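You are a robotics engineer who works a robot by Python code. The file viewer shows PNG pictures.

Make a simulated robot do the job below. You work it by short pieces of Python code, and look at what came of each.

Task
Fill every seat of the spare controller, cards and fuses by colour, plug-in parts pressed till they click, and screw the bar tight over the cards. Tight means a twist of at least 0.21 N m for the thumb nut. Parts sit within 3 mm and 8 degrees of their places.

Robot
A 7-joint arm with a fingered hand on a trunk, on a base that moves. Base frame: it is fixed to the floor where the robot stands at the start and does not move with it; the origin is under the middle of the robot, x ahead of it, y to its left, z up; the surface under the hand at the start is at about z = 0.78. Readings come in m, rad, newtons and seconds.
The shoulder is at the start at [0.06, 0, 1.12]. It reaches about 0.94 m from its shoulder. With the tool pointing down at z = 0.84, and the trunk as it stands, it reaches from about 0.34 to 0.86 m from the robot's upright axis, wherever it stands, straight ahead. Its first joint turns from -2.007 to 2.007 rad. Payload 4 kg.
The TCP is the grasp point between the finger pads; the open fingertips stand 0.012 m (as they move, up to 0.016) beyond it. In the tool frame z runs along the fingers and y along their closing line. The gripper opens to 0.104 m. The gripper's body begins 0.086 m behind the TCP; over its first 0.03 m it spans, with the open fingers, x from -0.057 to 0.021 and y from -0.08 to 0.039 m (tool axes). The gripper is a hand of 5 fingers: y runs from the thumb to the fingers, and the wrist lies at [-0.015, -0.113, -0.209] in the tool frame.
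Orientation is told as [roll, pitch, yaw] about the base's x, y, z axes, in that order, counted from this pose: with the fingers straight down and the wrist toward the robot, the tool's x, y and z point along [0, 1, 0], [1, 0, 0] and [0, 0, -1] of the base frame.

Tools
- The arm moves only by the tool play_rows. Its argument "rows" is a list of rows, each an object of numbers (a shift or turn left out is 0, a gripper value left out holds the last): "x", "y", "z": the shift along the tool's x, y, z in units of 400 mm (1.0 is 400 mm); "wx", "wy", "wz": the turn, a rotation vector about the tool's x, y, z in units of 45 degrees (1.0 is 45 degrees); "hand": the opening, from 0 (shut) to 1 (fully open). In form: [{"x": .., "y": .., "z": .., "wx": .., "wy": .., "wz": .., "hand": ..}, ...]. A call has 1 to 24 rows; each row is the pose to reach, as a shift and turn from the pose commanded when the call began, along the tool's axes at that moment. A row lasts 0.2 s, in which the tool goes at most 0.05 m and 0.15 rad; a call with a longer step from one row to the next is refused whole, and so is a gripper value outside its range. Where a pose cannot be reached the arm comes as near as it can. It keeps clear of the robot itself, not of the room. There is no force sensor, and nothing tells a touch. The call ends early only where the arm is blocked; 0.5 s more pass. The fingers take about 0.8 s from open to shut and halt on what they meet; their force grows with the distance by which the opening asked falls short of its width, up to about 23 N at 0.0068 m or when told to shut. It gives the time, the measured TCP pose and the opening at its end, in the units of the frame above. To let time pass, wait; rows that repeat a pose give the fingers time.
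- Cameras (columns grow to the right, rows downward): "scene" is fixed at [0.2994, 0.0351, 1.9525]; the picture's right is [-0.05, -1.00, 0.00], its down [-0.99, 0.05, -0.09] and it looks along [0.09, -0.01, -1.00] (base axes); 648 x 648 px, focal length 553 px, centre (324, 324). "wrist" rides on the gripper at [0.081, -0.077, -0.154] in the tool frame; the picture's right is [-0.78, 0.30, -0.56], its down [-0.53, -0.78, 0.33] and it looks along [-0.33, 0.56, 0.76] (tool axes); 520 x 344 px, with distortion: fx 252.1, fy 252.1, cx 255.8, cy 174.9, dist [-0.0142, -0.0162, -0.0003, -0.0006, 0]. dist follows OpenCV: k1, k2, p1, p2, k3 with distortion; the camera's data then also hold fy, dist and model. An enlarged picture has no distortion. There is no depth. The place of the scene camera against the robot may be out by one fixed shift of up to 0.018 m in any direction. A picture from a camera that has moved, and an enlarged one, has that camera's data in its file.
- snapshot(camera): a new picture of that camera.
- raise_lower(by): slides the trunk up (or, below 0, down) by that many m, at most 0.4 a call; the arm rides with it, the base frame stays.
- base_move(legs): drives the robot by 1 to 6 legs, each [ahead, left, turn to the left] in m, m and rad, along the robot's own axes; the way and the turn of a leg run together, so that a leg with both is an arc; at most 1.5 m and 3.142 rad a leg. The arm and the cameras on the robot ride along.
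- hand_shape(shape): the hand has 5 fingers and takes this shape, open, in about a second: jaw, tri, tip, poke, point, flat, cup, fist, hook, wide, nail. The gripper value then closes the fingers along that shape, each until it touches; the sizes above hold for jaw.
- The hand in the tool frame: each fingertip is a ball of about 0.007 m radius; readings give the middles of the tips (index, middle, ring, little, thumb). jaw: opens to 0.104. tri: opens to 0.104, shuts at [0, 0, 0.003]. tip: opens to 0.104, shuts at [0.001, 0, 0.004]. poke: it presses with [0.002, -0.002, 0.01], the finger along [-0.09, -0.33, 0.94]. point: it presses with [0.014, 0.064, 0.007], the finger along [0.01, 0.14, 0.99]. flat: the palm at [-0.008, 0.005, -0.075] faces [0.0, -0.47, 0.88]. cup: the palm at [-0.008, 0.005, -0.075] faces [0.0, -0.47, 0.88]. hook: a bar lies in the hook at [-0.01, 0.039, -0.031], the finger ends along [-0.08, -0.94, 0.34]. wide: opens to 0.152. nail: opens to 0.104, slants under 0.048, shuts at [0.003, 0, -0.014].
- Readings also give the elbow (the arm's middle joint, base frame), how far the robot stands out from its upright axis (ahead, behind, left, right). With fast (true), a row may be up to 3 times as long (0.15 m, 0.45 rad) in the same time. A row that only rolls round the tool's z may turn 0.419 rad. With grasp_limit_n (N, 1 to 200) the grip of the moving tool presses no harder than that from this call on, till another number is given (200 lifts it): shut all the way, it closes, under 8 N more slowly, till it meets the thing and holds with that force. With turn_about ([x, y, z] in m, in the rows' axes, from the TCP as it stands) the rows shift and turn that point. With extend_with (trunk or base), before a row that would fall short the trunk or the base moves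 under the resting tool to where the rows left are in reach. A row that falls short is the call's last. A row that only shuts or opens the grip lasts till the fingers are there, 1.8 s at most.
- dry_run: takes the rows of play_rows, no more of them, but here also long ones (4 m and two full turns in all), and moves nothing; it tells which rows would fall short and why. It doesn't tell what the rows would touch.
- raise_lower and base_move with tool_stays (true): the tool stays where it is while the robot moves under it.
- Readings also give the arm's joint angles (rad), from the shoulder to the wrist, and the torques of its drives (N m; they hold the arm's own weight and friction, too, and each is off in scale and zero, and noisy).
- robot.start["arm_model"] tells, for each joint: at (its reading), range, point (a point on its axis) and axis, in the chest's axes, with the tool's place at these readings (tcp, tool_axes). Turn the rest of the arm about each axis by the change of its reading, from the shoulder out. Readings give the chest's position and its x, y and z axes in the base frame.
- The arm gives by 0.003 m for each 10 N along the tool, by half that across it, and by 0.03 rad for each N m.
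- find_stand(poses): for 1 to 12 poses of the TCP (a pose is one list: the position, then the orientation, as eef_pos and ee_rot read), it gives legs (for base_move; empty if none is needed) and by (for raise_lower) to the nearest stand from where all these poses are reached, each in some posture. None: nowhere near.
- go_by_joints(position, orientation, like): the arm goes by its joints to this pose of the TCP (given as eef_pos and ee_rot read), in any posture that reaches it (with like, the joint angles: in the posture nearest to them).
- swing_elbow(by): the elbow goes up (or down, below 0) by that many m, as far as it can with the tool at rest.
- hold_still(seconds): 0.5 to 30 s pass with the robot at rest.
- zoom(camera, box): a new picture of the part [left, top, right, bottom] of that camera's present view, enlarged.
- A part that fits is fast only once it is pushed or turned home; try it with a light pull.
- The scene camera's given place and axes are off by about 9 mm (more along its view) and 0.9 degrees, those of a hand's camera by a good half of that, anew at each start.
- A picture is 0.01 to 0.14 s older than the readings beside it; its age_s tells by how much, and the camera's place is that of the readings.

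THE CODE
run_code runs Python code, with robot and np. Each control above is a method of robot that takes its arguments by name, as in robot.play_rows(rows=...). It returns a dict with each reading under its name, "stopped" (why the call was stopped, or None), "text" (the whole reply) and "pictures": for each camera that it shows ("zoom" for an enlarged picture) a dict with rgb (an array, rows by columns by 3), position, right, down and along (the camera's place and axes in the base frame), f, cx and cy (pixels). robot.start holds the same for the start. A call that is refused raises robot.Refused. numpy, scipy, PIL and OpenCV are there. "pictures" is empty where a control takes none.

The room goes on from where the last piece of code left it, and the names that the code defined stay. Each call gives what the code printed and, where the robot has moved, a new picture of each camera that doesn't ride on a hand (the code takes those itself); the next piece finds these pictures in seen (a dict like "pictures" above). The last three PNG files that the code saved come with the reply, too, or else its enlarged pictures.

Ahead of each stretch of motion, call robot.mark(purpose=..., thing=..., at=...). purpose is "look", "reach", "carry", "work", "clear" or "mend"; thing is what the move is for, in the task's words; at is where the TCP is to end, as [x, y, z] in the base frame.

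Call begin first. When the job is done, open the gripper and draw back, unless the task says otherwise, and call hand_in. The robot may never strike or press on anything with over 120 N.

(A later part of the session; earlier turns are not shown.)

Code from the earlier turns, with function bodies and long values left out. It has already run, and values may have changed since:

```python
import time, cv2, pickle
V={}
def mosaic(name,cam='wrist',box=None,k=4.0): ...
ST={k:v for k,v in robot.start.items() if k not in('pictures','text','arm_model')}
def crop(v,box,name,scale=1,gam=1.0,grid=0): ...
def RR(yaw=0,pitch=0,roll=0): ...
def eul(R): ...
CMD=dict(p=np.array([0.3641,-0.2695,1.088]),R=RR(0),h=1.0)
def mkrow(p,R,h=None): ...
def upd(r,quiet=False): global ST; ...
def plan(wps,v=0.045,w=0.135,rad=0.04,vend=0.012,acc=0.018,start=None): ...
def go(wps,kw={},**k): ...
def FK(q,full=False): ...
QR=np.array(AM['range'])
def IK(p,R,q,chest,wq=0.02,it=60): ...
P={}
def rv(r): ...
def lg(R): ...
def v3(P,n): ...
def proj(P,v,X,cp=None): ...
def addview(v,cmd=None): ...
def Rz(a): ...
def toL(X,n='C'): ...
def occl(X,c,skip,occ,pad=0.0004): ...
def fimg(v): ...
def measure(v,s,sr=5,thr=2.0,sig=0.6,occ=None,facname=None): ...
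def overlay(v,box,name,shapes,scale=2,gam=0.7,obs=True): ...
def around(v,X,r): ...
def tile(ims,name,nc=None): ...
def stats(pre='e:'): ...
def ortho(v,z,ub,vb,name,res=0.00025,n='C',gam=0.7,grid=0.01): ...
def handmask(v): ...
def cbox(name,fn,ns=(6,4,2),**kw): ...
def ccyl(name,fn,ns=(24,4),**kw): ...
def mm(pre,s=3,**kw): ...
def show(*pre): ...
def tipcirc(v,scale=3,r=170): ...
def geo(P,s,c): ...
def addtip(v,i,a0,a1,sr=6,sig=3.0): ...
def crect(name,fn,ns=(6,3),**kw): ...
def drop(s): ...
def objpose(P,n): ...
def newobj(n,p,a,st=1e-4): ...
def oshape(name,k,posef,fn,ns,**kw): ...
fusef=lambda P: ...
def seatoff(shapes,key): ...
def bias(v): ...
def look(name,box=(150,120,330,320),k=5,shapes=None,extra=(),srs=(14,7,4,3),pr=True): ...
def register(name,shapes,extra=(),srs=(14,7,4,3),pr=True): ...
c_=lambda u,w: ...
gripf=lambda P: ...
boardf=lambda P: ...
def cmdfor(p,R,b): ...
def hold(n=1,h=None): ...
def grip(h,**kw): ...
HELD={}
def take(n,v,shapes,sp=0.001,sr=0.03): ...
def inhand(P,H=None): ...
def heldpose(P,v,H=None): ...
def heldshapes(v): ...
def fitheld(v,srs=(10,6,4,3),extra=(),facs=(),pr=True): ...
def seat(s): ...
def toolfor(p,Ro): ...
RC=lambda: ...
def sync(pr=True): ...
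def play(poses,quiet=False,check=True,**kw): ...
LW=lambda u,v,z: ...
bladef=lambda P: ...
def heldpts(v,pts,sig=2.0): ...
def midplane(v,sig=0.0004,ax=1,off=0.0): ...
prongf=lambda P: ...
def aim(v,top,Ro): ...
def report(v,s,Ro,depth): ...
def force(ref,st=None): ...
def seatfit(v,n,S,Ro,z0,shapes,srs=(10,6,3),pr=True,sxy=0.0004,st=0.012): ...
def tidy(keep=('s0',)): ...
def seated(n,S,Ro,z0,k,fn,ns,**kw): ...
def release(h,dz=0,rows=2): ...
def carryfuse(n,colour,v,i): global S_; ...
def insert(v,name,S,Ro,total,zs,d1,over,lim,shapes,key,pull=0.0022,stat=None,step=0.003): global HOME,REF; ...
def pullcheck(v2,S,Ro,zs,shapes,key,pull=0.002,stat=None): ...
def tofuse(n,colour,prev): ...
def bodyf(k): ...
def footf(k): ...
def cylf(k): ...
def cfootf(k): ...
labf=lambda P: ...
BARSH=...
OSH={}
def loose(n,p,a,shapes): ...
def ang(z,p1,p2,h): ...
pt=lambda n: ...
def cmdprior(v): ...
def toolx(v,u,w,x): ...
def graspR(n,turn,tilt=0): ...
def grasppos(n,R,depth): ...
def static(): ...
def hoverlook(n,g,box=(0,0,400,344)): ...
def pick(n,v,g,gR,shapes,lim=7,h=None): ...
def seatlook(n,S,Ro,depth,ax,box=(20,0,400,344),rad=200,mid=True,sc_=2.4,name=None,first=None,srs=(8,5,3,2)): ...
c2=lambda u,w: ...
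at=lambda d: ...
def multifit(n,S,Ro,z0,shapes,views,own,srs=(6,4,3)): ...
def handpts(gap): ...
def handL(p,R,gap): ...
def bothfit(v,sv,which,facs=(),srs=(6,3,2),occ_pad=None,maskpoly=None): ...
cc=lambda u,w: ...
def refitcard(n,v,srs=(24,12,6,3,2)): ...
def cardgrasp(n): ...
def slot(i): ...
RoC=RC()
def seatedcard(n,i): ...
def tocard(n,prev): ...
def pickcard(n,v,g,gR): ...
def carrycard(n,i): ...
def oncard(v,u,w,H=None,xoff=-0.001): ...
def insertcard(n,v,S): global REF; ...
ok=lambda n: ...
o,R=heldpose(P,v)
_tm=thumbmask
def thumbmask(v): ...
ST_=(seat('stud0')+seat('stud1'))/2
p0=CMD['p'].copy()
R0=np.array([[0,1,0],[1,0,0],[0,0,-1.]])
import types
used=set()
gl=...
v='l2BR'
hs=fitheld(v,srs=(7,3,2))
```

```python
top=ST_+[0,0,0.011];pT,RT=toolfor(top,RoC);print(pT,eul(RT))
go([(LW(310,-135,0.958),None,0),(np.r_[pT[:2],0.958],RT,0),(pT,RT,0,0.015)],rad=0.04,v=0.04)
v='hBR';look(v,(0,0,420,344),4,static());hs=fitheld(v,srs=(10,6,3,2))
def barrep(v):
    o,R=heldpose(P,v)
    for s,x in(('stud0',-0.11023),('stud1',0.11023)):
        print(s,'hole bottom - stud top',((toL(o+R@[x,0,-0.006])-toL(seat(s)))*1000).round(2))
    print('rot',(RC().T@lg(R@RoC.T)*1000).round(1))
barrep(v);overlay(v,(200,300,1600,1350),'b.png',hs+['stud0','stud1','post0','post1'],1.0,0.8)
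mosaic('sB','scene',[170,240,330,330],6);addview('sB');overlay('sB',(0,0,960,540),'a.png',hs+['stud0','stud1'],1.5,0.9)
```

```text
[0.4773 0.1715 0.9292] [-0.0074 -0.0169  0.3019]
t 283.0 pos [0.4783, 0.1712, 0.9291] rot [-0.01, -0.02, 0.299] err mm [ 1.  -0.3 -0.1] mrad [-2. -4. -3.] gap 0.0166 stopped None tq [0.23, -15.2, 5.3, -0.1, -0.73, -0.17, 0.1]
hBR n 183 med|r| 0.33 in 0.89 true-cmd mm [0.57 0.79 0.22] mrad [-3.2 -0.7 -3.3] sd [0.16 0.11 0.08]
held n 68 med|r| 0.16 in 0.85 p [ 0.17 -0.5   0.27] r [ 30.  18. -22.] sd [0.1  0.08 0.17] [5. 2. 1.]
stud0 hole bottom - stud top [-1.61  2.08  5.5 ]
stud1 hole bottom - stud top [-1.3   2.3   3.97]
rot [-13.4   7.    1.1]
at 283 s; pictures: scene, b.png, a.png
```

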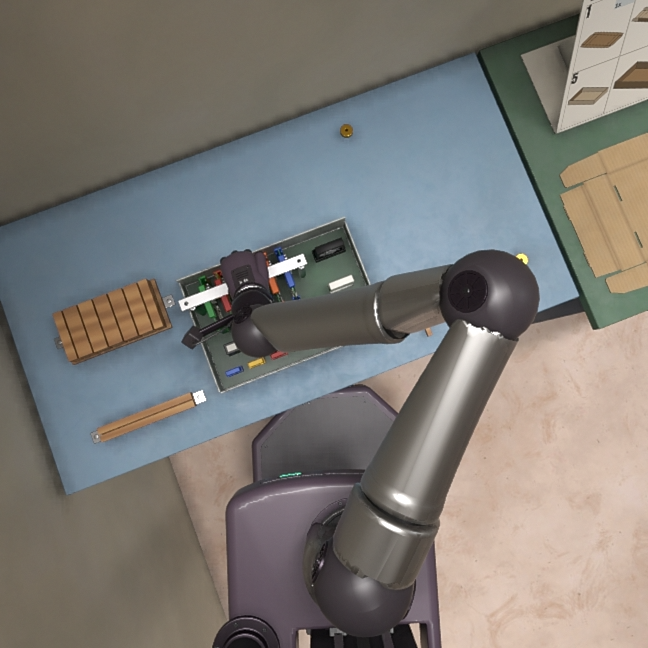

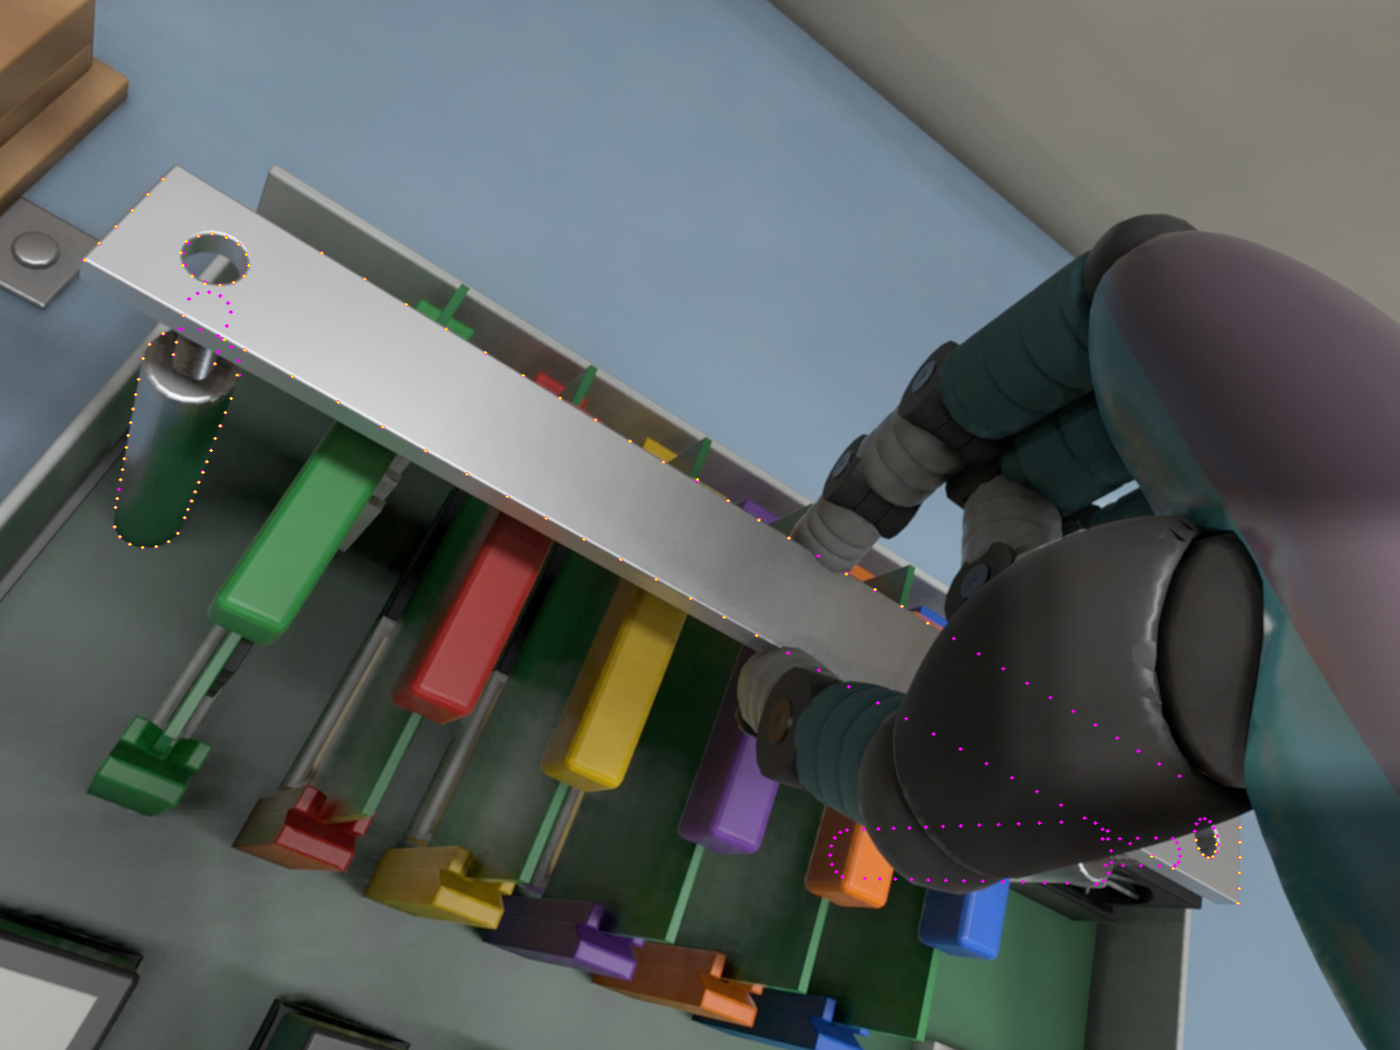

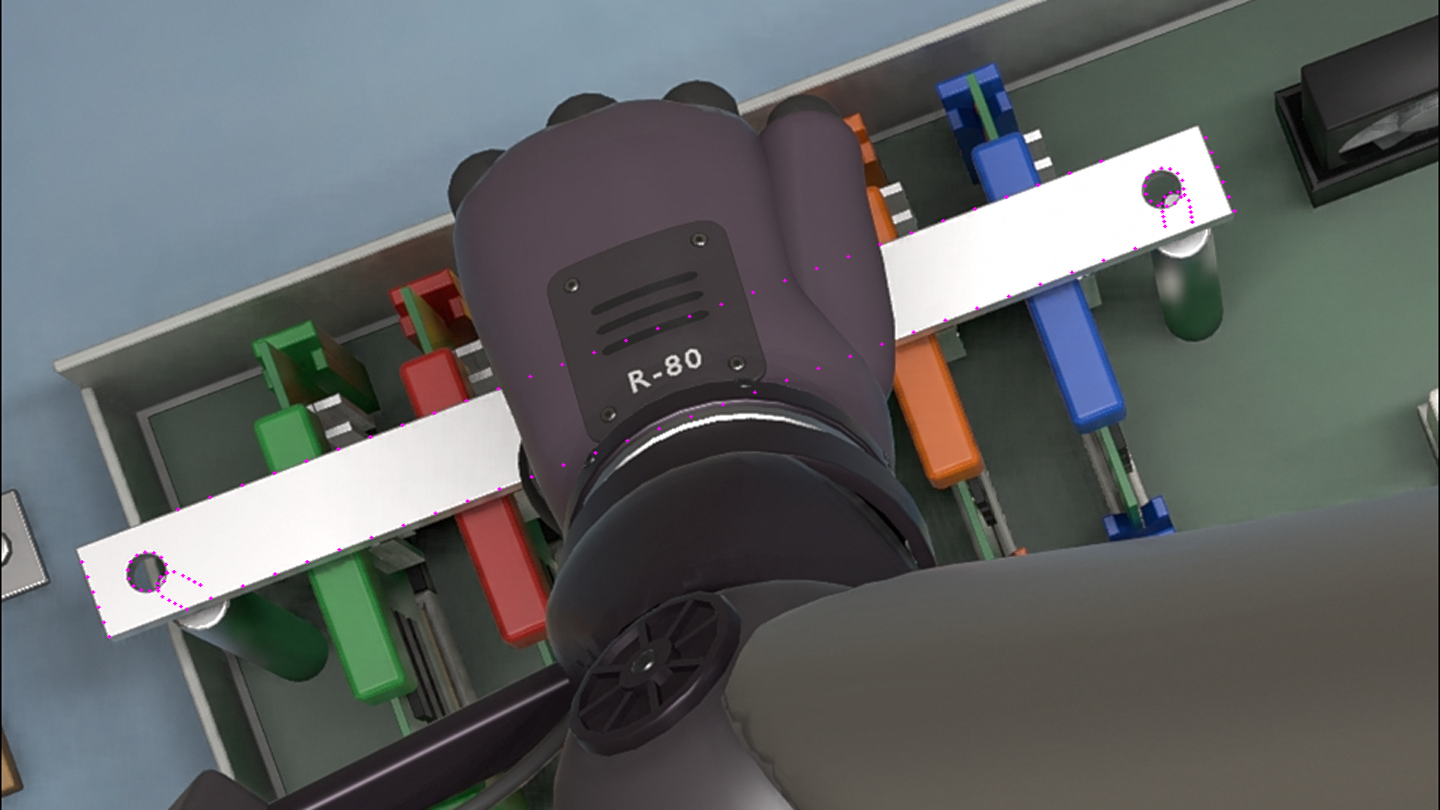

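```python
m=np.zeros(V['sB']['rgb'].shape[:2],bool);m[:,300:610]=True;V['sB']['mask']=m
hs=bothfit(v,'sB',[0,1,2],srs=(5,3,2));barrep(v);print(ST['fingertips'])
```

```text
both n 69 med 0.32/0.36 in 0.80/0.76 p [ 0.27 -0.62  0.12] r [ 32.  18. -22.] sd [0.04 0.04 0.08] [4. 1. 0.]
stud0 hole bottom - stud top [-1.72  1.95  5.69]
stud1 hole bottom - stud top [-1.4   2.15  4.08]
rot [-15.3   7.3   1. ]
[[0.0019, 0.0139, 0.0042], [-0.0088, -0.0027, -0.0595], [-0.0252, -0.0042, -0.0651], [-0.0364, -0.005, -0.0697], [0.0008, -0.0158, 0.0016]]
at 283 s; pictures: none, as the robot has not moved
```

```python
pA,RA=aim(v,ST_+[0,0,0.0075],RoC)
play([(pA+[0,0,0.0015],RA,0),(pA,RA,0)])
def barlook(v):
    look(v,(0,0,420,344),4,static());hs=fitheld(v,srs=(6,3,2),pr=False)
    sv='s'+v;mosaic(sv,'scene',[170,240,330,330],6);addview(sv);V[sv]['mask']=V['sB']['mask']
    hs=bothfit(v,sv,[0,1,2],srs=(5,3,2));barrep(v)
    tile([crop(v,(250,400,650,800),None,1.5,0.7),crop(v,(1200,1000,1600,1400),None,1.5,0.7)],'b.png',2)
    tile([crop(sv,(20,300,220,500),None,3,0.9),crop(sv,(670,50,870,250),None,3,0.9)],'a.png',2);tidy()
v='h2BR';barlook(v)
```

```text
t 283.7 pos [0.4763, 0.1694, 0.9257] rot [-0.017, -0.028, 0.3] err mm [ 0.6  0.  -0.1] mrad [-4.  3. -1.] gap 0.0166 stopped None tq [0.4, -15.35, 5.24, 0.27, -0.72, -0.39, 0.11]
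h2BR n 186 med|r| 0.33 in 0.88 true-cmd mm [ 0.18  0.23 -0.38] mrad [-1.8  5.1 -2. ] sd [0.13 0.09 0.06]
both n 69 med 0.27/0.28 in 0.84/0.86 p [ 0.25 -0.54  0.25] r [ 28.  20. -22.] sd [0.04 0.03 0.07] [4. 1. 0.]
stud0 hole bottom - stud top [ 0.24 -0.58  1.28]
stud1 hole bottom - stud top [ 0.56 -0.34  0.27]
rot [-0.8  4.6  1.1]
at 284 s; pictures: scene, b.png, a.png
```

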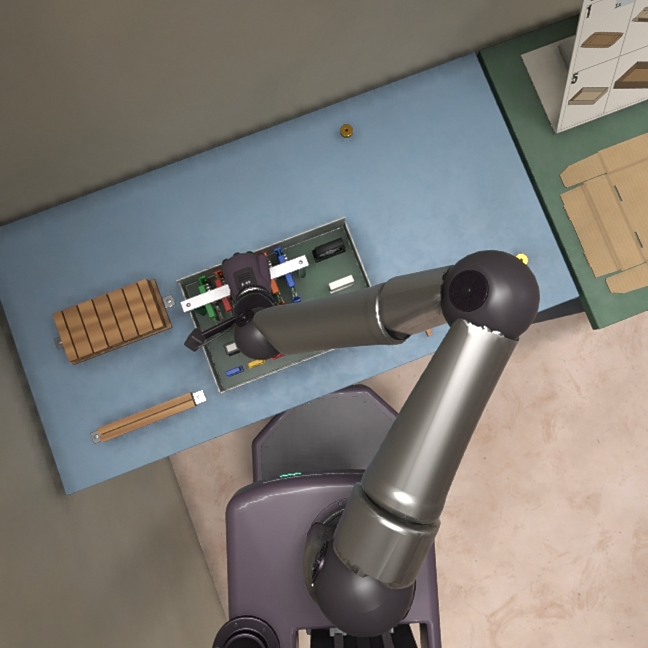

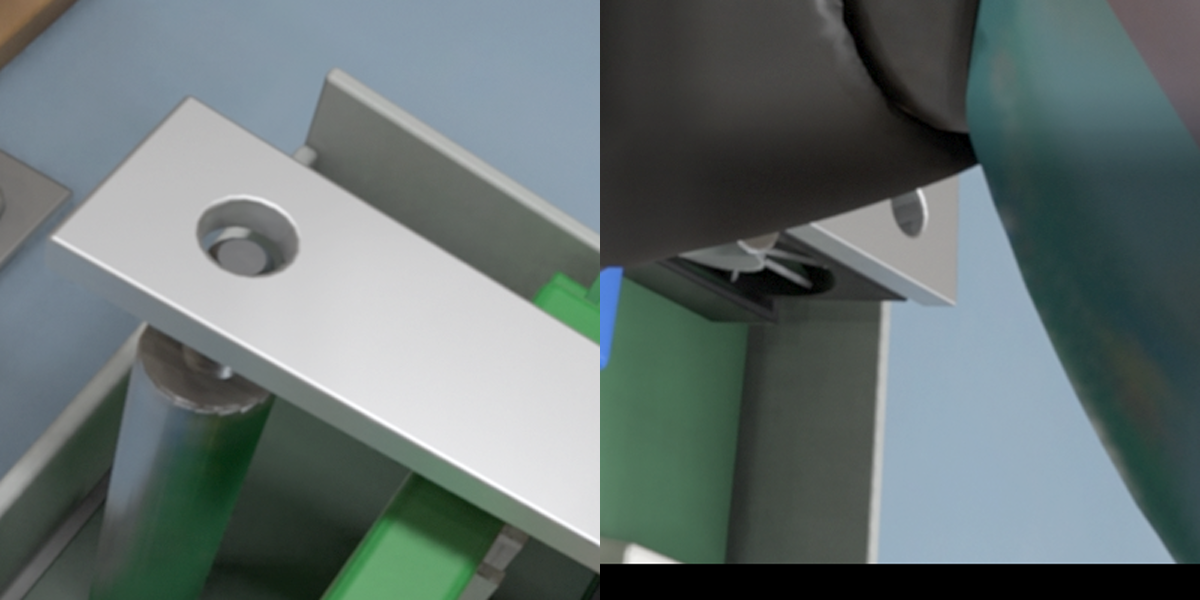

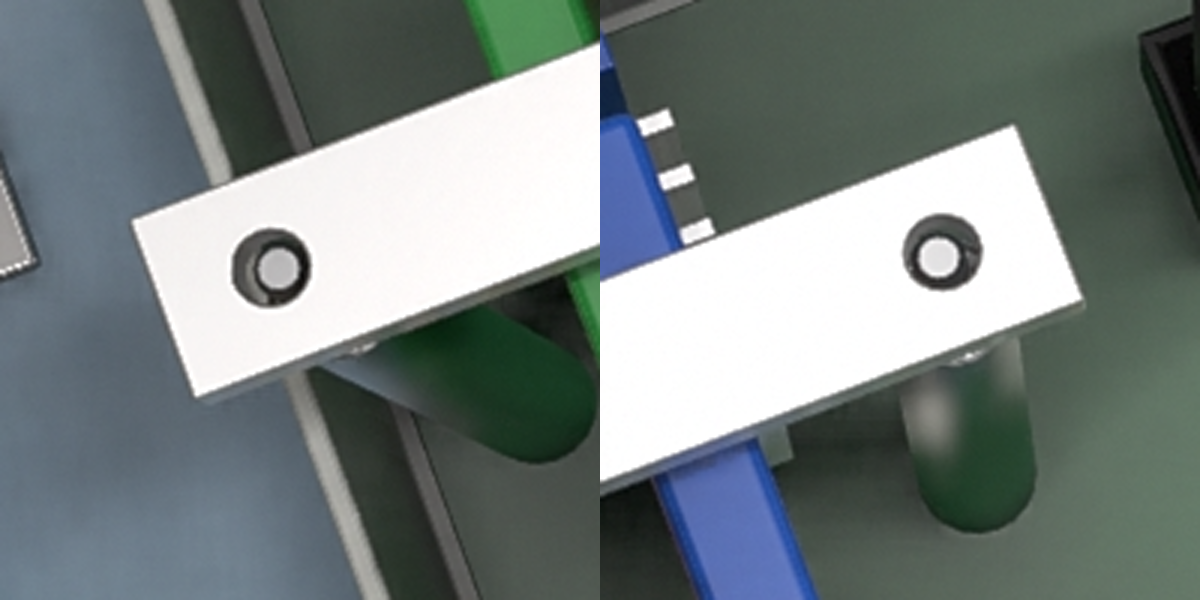

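```python
REF=V[v]['state'];pB=CMD['p']+RC()@[-0.0005,0.0004,0];RB=rv(RC()@[0,-0.003,0])@CMD['R']
robot.mark(purpose='carry',thing='bar',at=(pB-[0,0,0.0245]).tolist())
play([(pB-[0,0,d],RB,0) for d in(0.0005,0.003,0.0055,0.008)]);F=force(REF);print(F.round(2))
if F[2]<6:
    play([(pB-[0,0,d],RB,0) for d in(0.012,0.017,0.021,0.024,0.026,0.0272)]);F=force(REF);print(F.round(2))
v='pBR';barlook(v)
```

```text
t 284.8 pos [0.4765, 0.1688, 0.9177] rot [-0.017, -0.028, 0.298] err mm [ 0.6 -1.2 -0.1] mrad [-1.  4. -3.] gap 0.0166 stopped None tq [-0.43, -15.35, 5.27, -0.02, -0.69, -0.38, 0.17]
[-0.58 -0.81  0.91  0.04  0.    0.07]
t 286.1 pos [0.4765, 0.1697, 0.8992] rot [-0.015, -0.03, 0.3] err mm [ 0.6 -0.3  0.6] mrad [ 2.  3. -1.] gap 0.0165 stopped None tq [0.15, -14.32, 3.44, 0.01, -0.22, -0.31, 0.03]
[-0.35  0.24  5.28  0.04 -0.03 -0.  ]
pBR n 183 med|r| 0.42 in 0.86 true-cmd mm [0.06 1.09 2.26] mrad [ 2.7  3.9 -1.2] sd [0.09 0.07 0.06]
both n 64 med 0.60/0.51 in 0.73/0.76 p [-0.13 -0.28  0.34] r [ 16.  25. -25.] sd [0.04 0.04 0.08] [5. 1. 0.]
stud0 hole bottom - stud top [ -0.75  -0.13 -22.74]
stud1 hole bottom - stud top [ -0.44   0.98 -25.  ]
rot [13.2 10.3  5. ]
at 286 s; pictures: scene, b.png, a.png
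```

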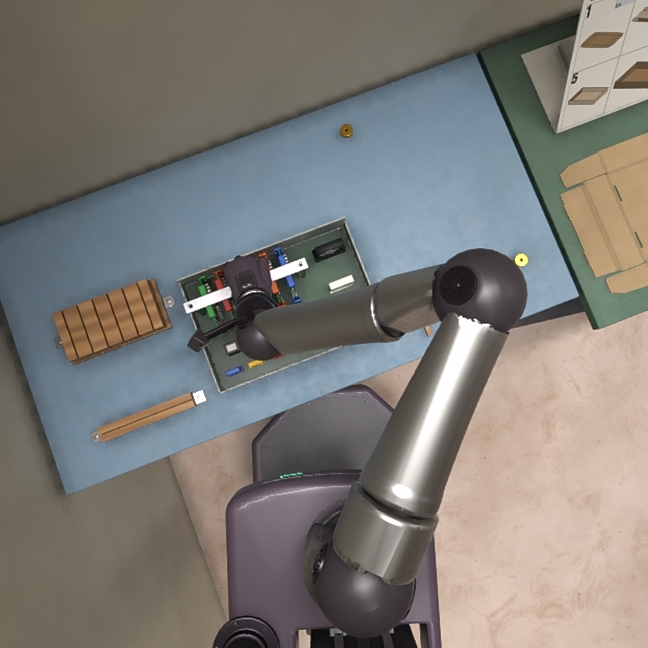

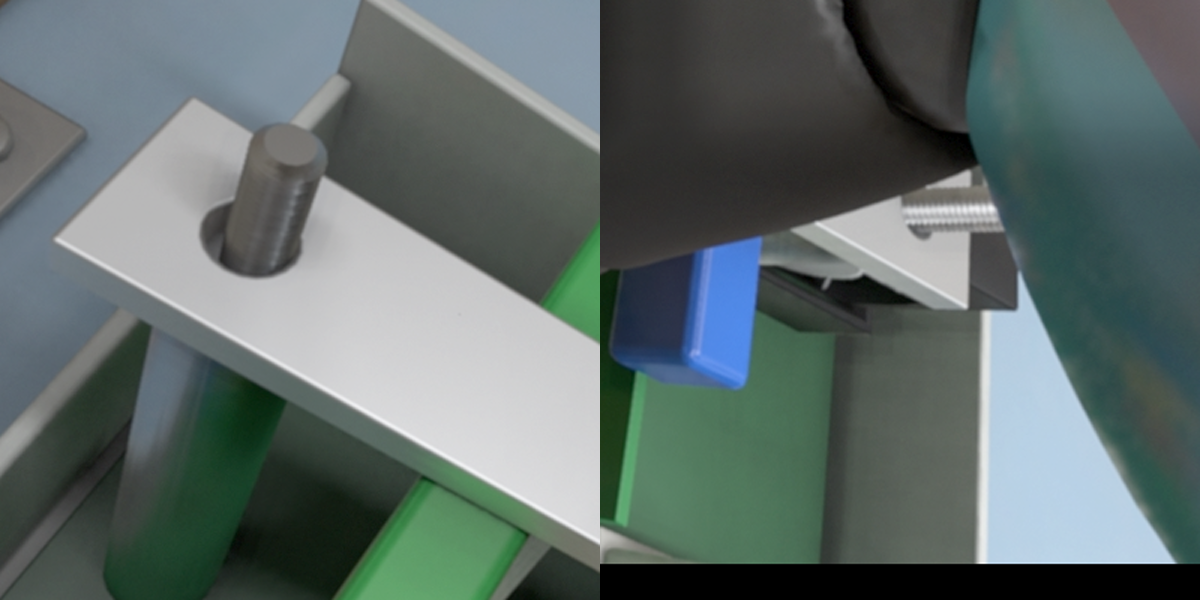

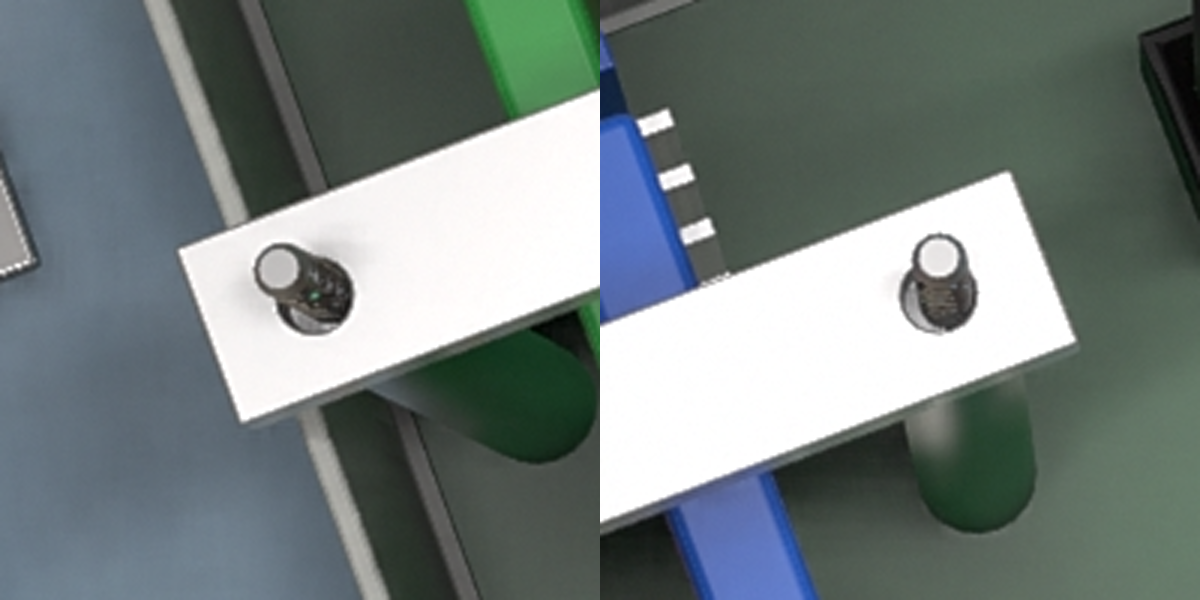

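```python
def drytxt(poses): return robot.dry_run(rows=[mkrow(p[0],p[1]) for p in poses])['text']
def rowsrel(poses):
    # rotation vectors unwrapped for pure turns
    return [mkrow(p[0],p[1]) for p in poses]
for s in('stud1','stud0'):
    c=seat(s);c[2]=0.914
    for sg in(1,-1):
        ys=0.3+sg*np.arange(0,4.5,0.3)
        t=drytxt([(CMD['p']+[0,0,0.05],CMD['R']),(c+[0,0,0.04],RR(0.3))]+[(c,RR(y)) for y in ys])
        print(s,sg,'\n',t[:700],'\n')
for n in('N1','N2'):
    c=v3(P,n+'.p')
    for y in(-0.5,0,0.5):
        print(n,y,drytxt([(CMD['p']+[0,0,0.05],CMD['R']),(c+[0,0,0.1],RR(y)),(c,RR(y))])[:600])
```

```text
stud1 1 
 every row is in reach
fingertips at the last pose, as now bent (base frame): [[0.507, 0.052, 0.91], [0.503, 0.069, 0.973], [0.487, 0.075, 0.979], [0.476, 0.079, 0.984], [0.515, 0.081, 0.912]] 

stud1 -1 
 every row is in reach
fingertips at the last pose, as now bent (base frame): [[0.5, 0.075, 0.91], [0.517, 0.07, 0.973], [0.531, 0.081, 0.979], [0.54, 0.088, 0.984], [0.521, 0.054, 0.912]] 

stud0 1 
 every row is in reach
fingertips at the last pose, as now bent (base frame): [[0.438, 0.261, 0.91], [0.434, 0.278, 0.973], [0.418, 0.284, 0.979], [0.406, 0.288, 0.984], [0.446, 0.29, 0.912]] 

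stud0 -1 
 every row is in reach
fingertips at the last pose, as now bent (base frame): [[0.431, 0.284, 0.91], [0.448, 0.279, 0.973], [0.461, 0.29, 0.979], [0.471, 0.297, 0.984], [0.452, 0.263, 0.912]] 

N1 -0.5 every row is in reach
fingertips at the last pose, as now bent (base frame): [[0.532, -0.401, 0.79], [0.514, -0.401, 0.853], [0.504, -0.415, 0.859], [0.497, -0.424, 0.864], [0.506, -0.386, 0.792]]
N1 0 every row is in reach
fingertips at the last pose, as now bent (base frame): [[0.534, -0.395, 0.79], [0.518, -0.403, 0.853], [0.516, -0.42, 0.859], [0.514, -0.432, 0.864], [0.504, -0.394, 0.792]]
N1 0.5 every row is in reach
fingertips at the last pose, as now bent (base frame): [[0.532, -0.388, 0.79], [0.522, -0.403, 0.853], [0.528, -0.418, 0.859], [0.532, -0.43, 0.864], [0.505, -0.401, 0.792]]
N2 -0.5 every row is in reach
fingertips at the last pose, as now bent (base frame): [[0.831, -0.05, 0.79], [0.813, -0.049, 0.853], [0.803, -0.063, 0.859], [0.795, -0.072, 0.864], [0.805, -0.034, 0.792]]
N2 0 every row is in reach
fingertips at the last pose, as now bent (base frame): [[0.832, -0.043, 0.79], [0.816, -0.051, 0.853], [0.814, -0.068, 0.859], [0.812, -0.08, 0.864], [0.802, -0.042, 0.792]]
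N2 0.5 would fall short: row 3 (row 3: joint 4 at its end (1 is at the shoulder); short by 0.063 m and 0.0 rad; the last pose is in reach with the trunk moved by -0.1 m; with extend_with the robot looks for a place from which the rows are in reach)
fingertips at the last pose, as now bent (base frame): [[0.831, -0.036, 0.79], [0.821, -0.051, 0.853], [0.827, -0.067, 0.859], [0.831, -0.078, 0.864], [0.804, -0.05, 0.792]]
at 286 s; pictures: scene
```

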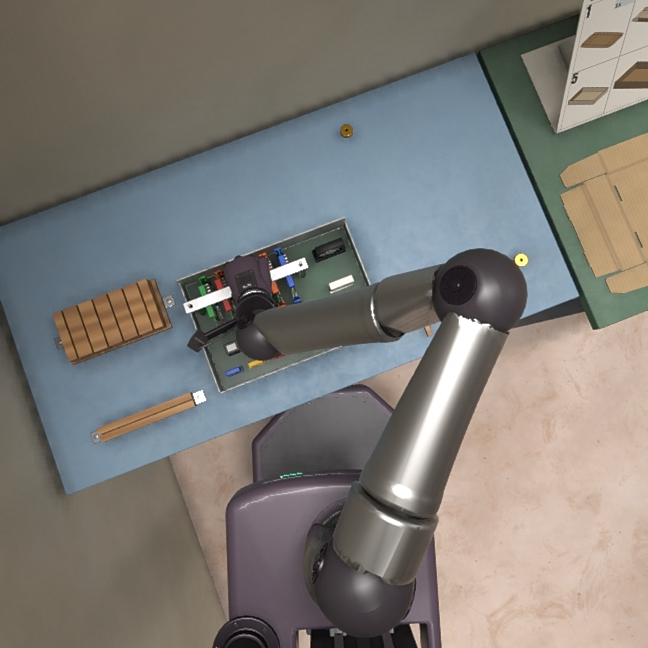

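```python
def simroll(c,y0,y1,dz,q,step=0.1,pr=5):
    ch=np.array([0.005,0,1.12+dz]);q=np.array(q);out=[]
    for i,y in enumerate(np.arange(y0,y1,step*np.sign(y1-y0))):
        qn,e1,e2=IK(c,RR(y),q,ch,it=12 if i else 60);el=FK(qn,True)[2][3]+ch
        if i%pr==0: print('%.1f'%y,qn.round(2),'rate %.1f'%(np.abs(qn-q).max()/step if i else 0),'margin %.2f'%np.minimum(qn-QR[:,0],QR[:,1]-qn).min(),'err %.3f'%e1,'elbow',el.round(2))
        q=qn
for s in('stud1','stud0'):
    c=seat(s);c[2]=0.914
    for y1 in(5,-5):
        print(s,y1);simroll(c,0.3,y1,0.15,ST['joint angles'])
```

```text
stud1 5
0.3 [ 0.64  1.22  0.76  2.02  0.49 -0.57 -1.3 ] rate 0.0 margin 0.63 err 0.000 elbow [ 0.33 -0.2   1.39]
0.8 [ 0.66  1.18  0.69  1.9   0.28 -0.09 -1.52] rate 0.9 margin 0.75 err 0.000 elbow [ 0.32 -0.2   1.4 ]
1.3 [ 0.63  1.21  0.67  1.72  0.06  0.36 -1.7 ] rate 0.9 margin 0.93 err 0.000 elbow [ 0.33 -0.19  1.39]
1.8 [ 0.57  1.28  0.7   1.51 -0.13  0.77 -1.9 ] rate 0.8 margin 1.10 err 0.000 elbow [ 0.35 -0.18  1.37]
2.3 [ 0.46  1.35  0.75  1.32 -0.32  1.12 -2.14] rate 0.6 margin 0.86 err 0.000 elbow [ 0.37 -0.15  1.35]
2.8 [ 0.35  1.4   0.78  1.2  -0.52  1.39 -2.41] rate 0.6 margin 0.59 err 0.000 elbow [ 0.39 -0.12  1.33]
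3.3 [ 0.25  1.42  0.81  1.17 -0.74  1.54 -2.71] rate 0.6 margin 0.29 err 0.000 elbow [ 0.4  -0.09  1.32]
3.8 [ 0.19  1.4   0.82  1.26 -0.99  1.58 -2.99] rate 0.5 margin 0.01 err 0.000 elbow [ 0.4  -0.06  1.33]
4.3 [ 0.29  1.53  1.08  1.43 -1.49  1.74 -3.  ] rate 0.7 margin 0.00 err 0.007 elbow [ 0.4  -0.1   1.28]
4.8 [ 0.25  1.37  0.9   1.65 -1.61  1.51 -3.  ] rate 0.7 margin 0.00 err 0.017 elbow [ 0.4  -0.09  1.34]
stud1 -5
0.3 [ 0.64  1.22  0.76  2.02  0.49 -0.57 -1.3 ] rate 0.0 margin 0.63 err 0.000 elbow [ 0.33 -0.2   1.39]
-0.2 [ 0.54  1.28  0.83  2.03  0.72 -0.99 -1.02] rate 0.8 margin 0.63 err 0.000 elbow [ 0.35 -0.17  1.37]
-0.7 [ 0.41  1.34  0.89  1.93  1.02 -1.29 -0.73] rate 0.6 margin 0.72 err 0.000 elbow [ 0.38 -0.13  1.35]
-1.2 [ 0.29  1.36  0.91  1.75  1.35 -1.45 -0.46] rate 0.7 margin 0.55 err 0.000 elbow [ 0.39 -0.1   1.34]
-1.7 [ 0.21  1.37  0.88  1.54  1.68 -1.53 -0.22] rate 0.7 margin 0.47 err 0.000 elbow [ 0.4  -0.07  1.34]
-2.2 [ 0.19  1.4   0.85  1.35  1.98 -1.58  0.01] rate 0.6 margin 0.43 err 0.000 elbow [ 0.4  -0.06  1.33]
-2.7 [ 0.23  1.43  0.86  1.21  2.22 -1.6   0.29] rate 0.6 margin 0.41 err 0.000 elbow [ 0.4  -0.08  1.32]
-3.2 [ 0.35  1.48  0.94  1.17  2.36 -1.54  0.63] rate 0.7 margin 0.46 err 0.000 elbow [ 0.39 -0.12  1.3 ]
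-3.7 [ 0.52  1.54  1.06  1.24  2.4  -1.39  1.02] rate 0.8 margin 0.46 err 0.000 elbow [ 0.37 -0.17  1.28]
-4.2 [ 0.71  1.59  1.15  1.4   2.34 -1.14  1.44] rate 0.9 margin 0.52 err 0.000 elbow [ 0.33 -0.23  1.26]
-4.7 [ 0.86  1.59  1.16  1.6   2.2  -0.81  1.92] rate 1.1 margin 0.66 err 0.000 elbow [ 0.29 -0.27  1.26]
stud0 5
0.3 [ 0.12  1.37  0.93  1.98  0.73 -1.03 -1.16] rate 0.0 margin 0.67 err 0.000 elbow [ 0.41 -0.04  1.34]
0.8 [ 0.19  1.28  0.83  1.97  0.58 -0.57 -1.47] rate 1.0 margin 0.68 err 0.000 elbow [ 0.39 -0.06  1.37]
1.3 [ 0.15  1.19  0.69  1.85  0.47 -0.05 -1.71] rate 1.0 margin 0.80 err 0.000 elbow [ 0.39 -0.05  1.4 ]
1.8 [ 0.07  1.18  0.6   1.66  0.25  0.41 -1.84] rate 0.9 margin 0.99 err 0.000 elbow [ 0.39 -0.02  1.4 ]
2.3 [-0.01  1.25  0.6   1.44  0.02  0.81 -2.01] rate 0.8 margin 0.99 err 0.000 elbow [0.4  0.   1.38]
2.8 [-0.1   1.33  0.64  1.25 -0.2   1.15 -2.23] rate 0.6 margin 0.78 err 0.000 elbow [0.4  0.04 1.35]
3.3 [-0.21  1.39  0.69  1.12 -0.42  1.41 -2.49] rate 0.6 margin 0.51 err 0.000 elbow [0.4  0.07 1.33]
3.8 [-0.3   1.41  0.73  1.1  -0.67  1.55 -2.78] rate 0.6 margin 0.22 err 0.000 elbow [0.39 0.1  1.33]
4.3 [-0.32  1.42  0.82  1.19 -1.    1.61 -3.  ] rate 1.1 margin 0.00 err 0.001 elbow [0.39 0.11 1.32]
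4.8 [-0.2   1.55  1.1   1.37 -1.52  1.76 -3.  ] rate 0.5 margin 0.00 err 0.009 elbow [0.41 0.07 1.28]
stud0 -5
0.3 [ 0.12  1.37  0.93  1.98  0.73 -1.03 -1.16] rate 0.0 margin 0.67 err 0.000 elbow [ 0.41 -0.04  1.34]
-0.2 [-0.02  1.42  0.98  1.88  0.97 -1.35 -0.83] rate 0.6 margin 0.66 err 0.000 elbow [0.41 0.01 1.32]
-0.7 [-0.15  1.43  0.99  1.7   1.28 -1.52 -0.53] rate 0.7 margin 0.49 err 0.000 elbow [0.41 0.05 1.32]
-1.2 [-0.25  1.42  0.94  1.49  1.62 -1.59 -0.27] rate 0.7 margin 0.42 err 0.000 elbow [0.4  0.09 1.32]
-1.7 [-0.3   1.44  0.9   1.28  1.93 -1.63 -0.02] rate 0.6 margin 0.38 err 0.000 elbow [0.4  0.1  1.32]
-2.2 [-0.27  1.47  0.89  1.14  2.18 -1.64  0.26] rate 0.6 margin 0.36 err 0.000 elbow [0.4  0.09 1.31]
-2.7 [-0.17  1.51  0.96  1.09  2.34 -1.59  0.6 ] rate 0.7 margin 0.42 err 0.000 elbow [0.41 0.06 1.29]
-3.2 [-0.    1.56  1.07  1.16  2.39 -1.44  0.99] rate 0.8 margin 0.47 err 0.000 elbow [0.41 0.   1.27]
-3.7 [ 0.19  1.61  1.17  1.33  2.33 -1.19  1.42] rate 0.9 margin 0.53 err 0.000 elbow [ 0.41 -0.07  1.26]
-4.2 [ 0.35  1.61  1.19  1.54  2.2  -0.86  1.9 ] rate 1.0 margin 0.66 err 0.000 elbow [ 0.39 -0.12  1.26]
-4.7 [ 0.36  1.44  1.    1.75  2.03 -0.38  2.56] rate 1.6 margin 0.44 err 0.000 elbow [ 0.39 -0.12  1.32]
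at 286 s; pictures: none, as the robot has not moved
```

```python
rel=release(0.36,0.0015,2);st=rel[-1];up=np.r_[st[0][:2],0.95]
robot.mark(purpose='clear',thing='bar',at=up.tolist())
play(rel+plan([(up,st[1],0.36)],start=st,vend=0.02))
GX=-0.0003;gR=RR(0.4);g=grasppos('N1',gR,0.0042);hv=g+[0,0,0.02]
robot.mark(purpose='reach',thing='thumb nut',at=g.tolist())
r=robot.hand_shape(shape='tri');upd(r);CMD['h']=1.0
go([(LW(120,10,0.96),gR,0.7),(np.r_[hv[:2],0.90]+[0,0.03,0],gR,0.42),(hv+[0,0,0.025],gR,0.42),(hv,gR,0.42,0.02)],rad=0.06)
v='aN1';look(v,(0,0,420,344),4,None)
print(ST['fingertips'],ST['finger_gap'])
overlay(v,around(v,v3(P,'N1.p'),200),'a.png',OSH['N1'],2.6,0.7)
mosaic('sN','scene',[160,220,340,340],6);addview('sN');crop('sN',(0,0,1080,720),'b.png',1.3)
```

```text
t 287.6 pos [0.4768, 0.1683, 0.9496] rot [-0.017, -0.028, 0.298] err mm [ 0.9 -1.7 -0.4] mrad [-1.  4. -3.] gap 0.0393 stopped None tq [-0.43, -15.56, 5.51, -0.23, -0.48, -0.33, 0.06]
t 288.5 pos [0.4768, 0.1686, 0.9496] rot [-0.015, -0.028, 0.298] err mm [ 0.9 -1.4 -0.4] mrad [ 1.  5. -3.] gap 0.1006 stopped None tq [0.27, -15.11, 5.03, -0.36, -0.64, -0.26, 0.06]
t 293.1 pos [0.5199, -0.3975, 0.8136] rot [0.001, 0.006, 0.403] err mm [ 0.1 -3.5  0.3] mrad [-1.  6.  3.] gap 0.0436 stopped None tq [0.28, -23.1, 3.86, -3.8, 0.56, 0.05, 0.05]
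[[0.0087, 0.0289, 0.0046], [-0.0093, 0.0289, 0.0039], [-0.0254, -0.0071, -0.0556], [-0.0358, -0.0088, -0.0616], [0.0004, -0.0306, 0.003]] 0.0436
at 293 s; pictures: scene, a.png, b.png
```

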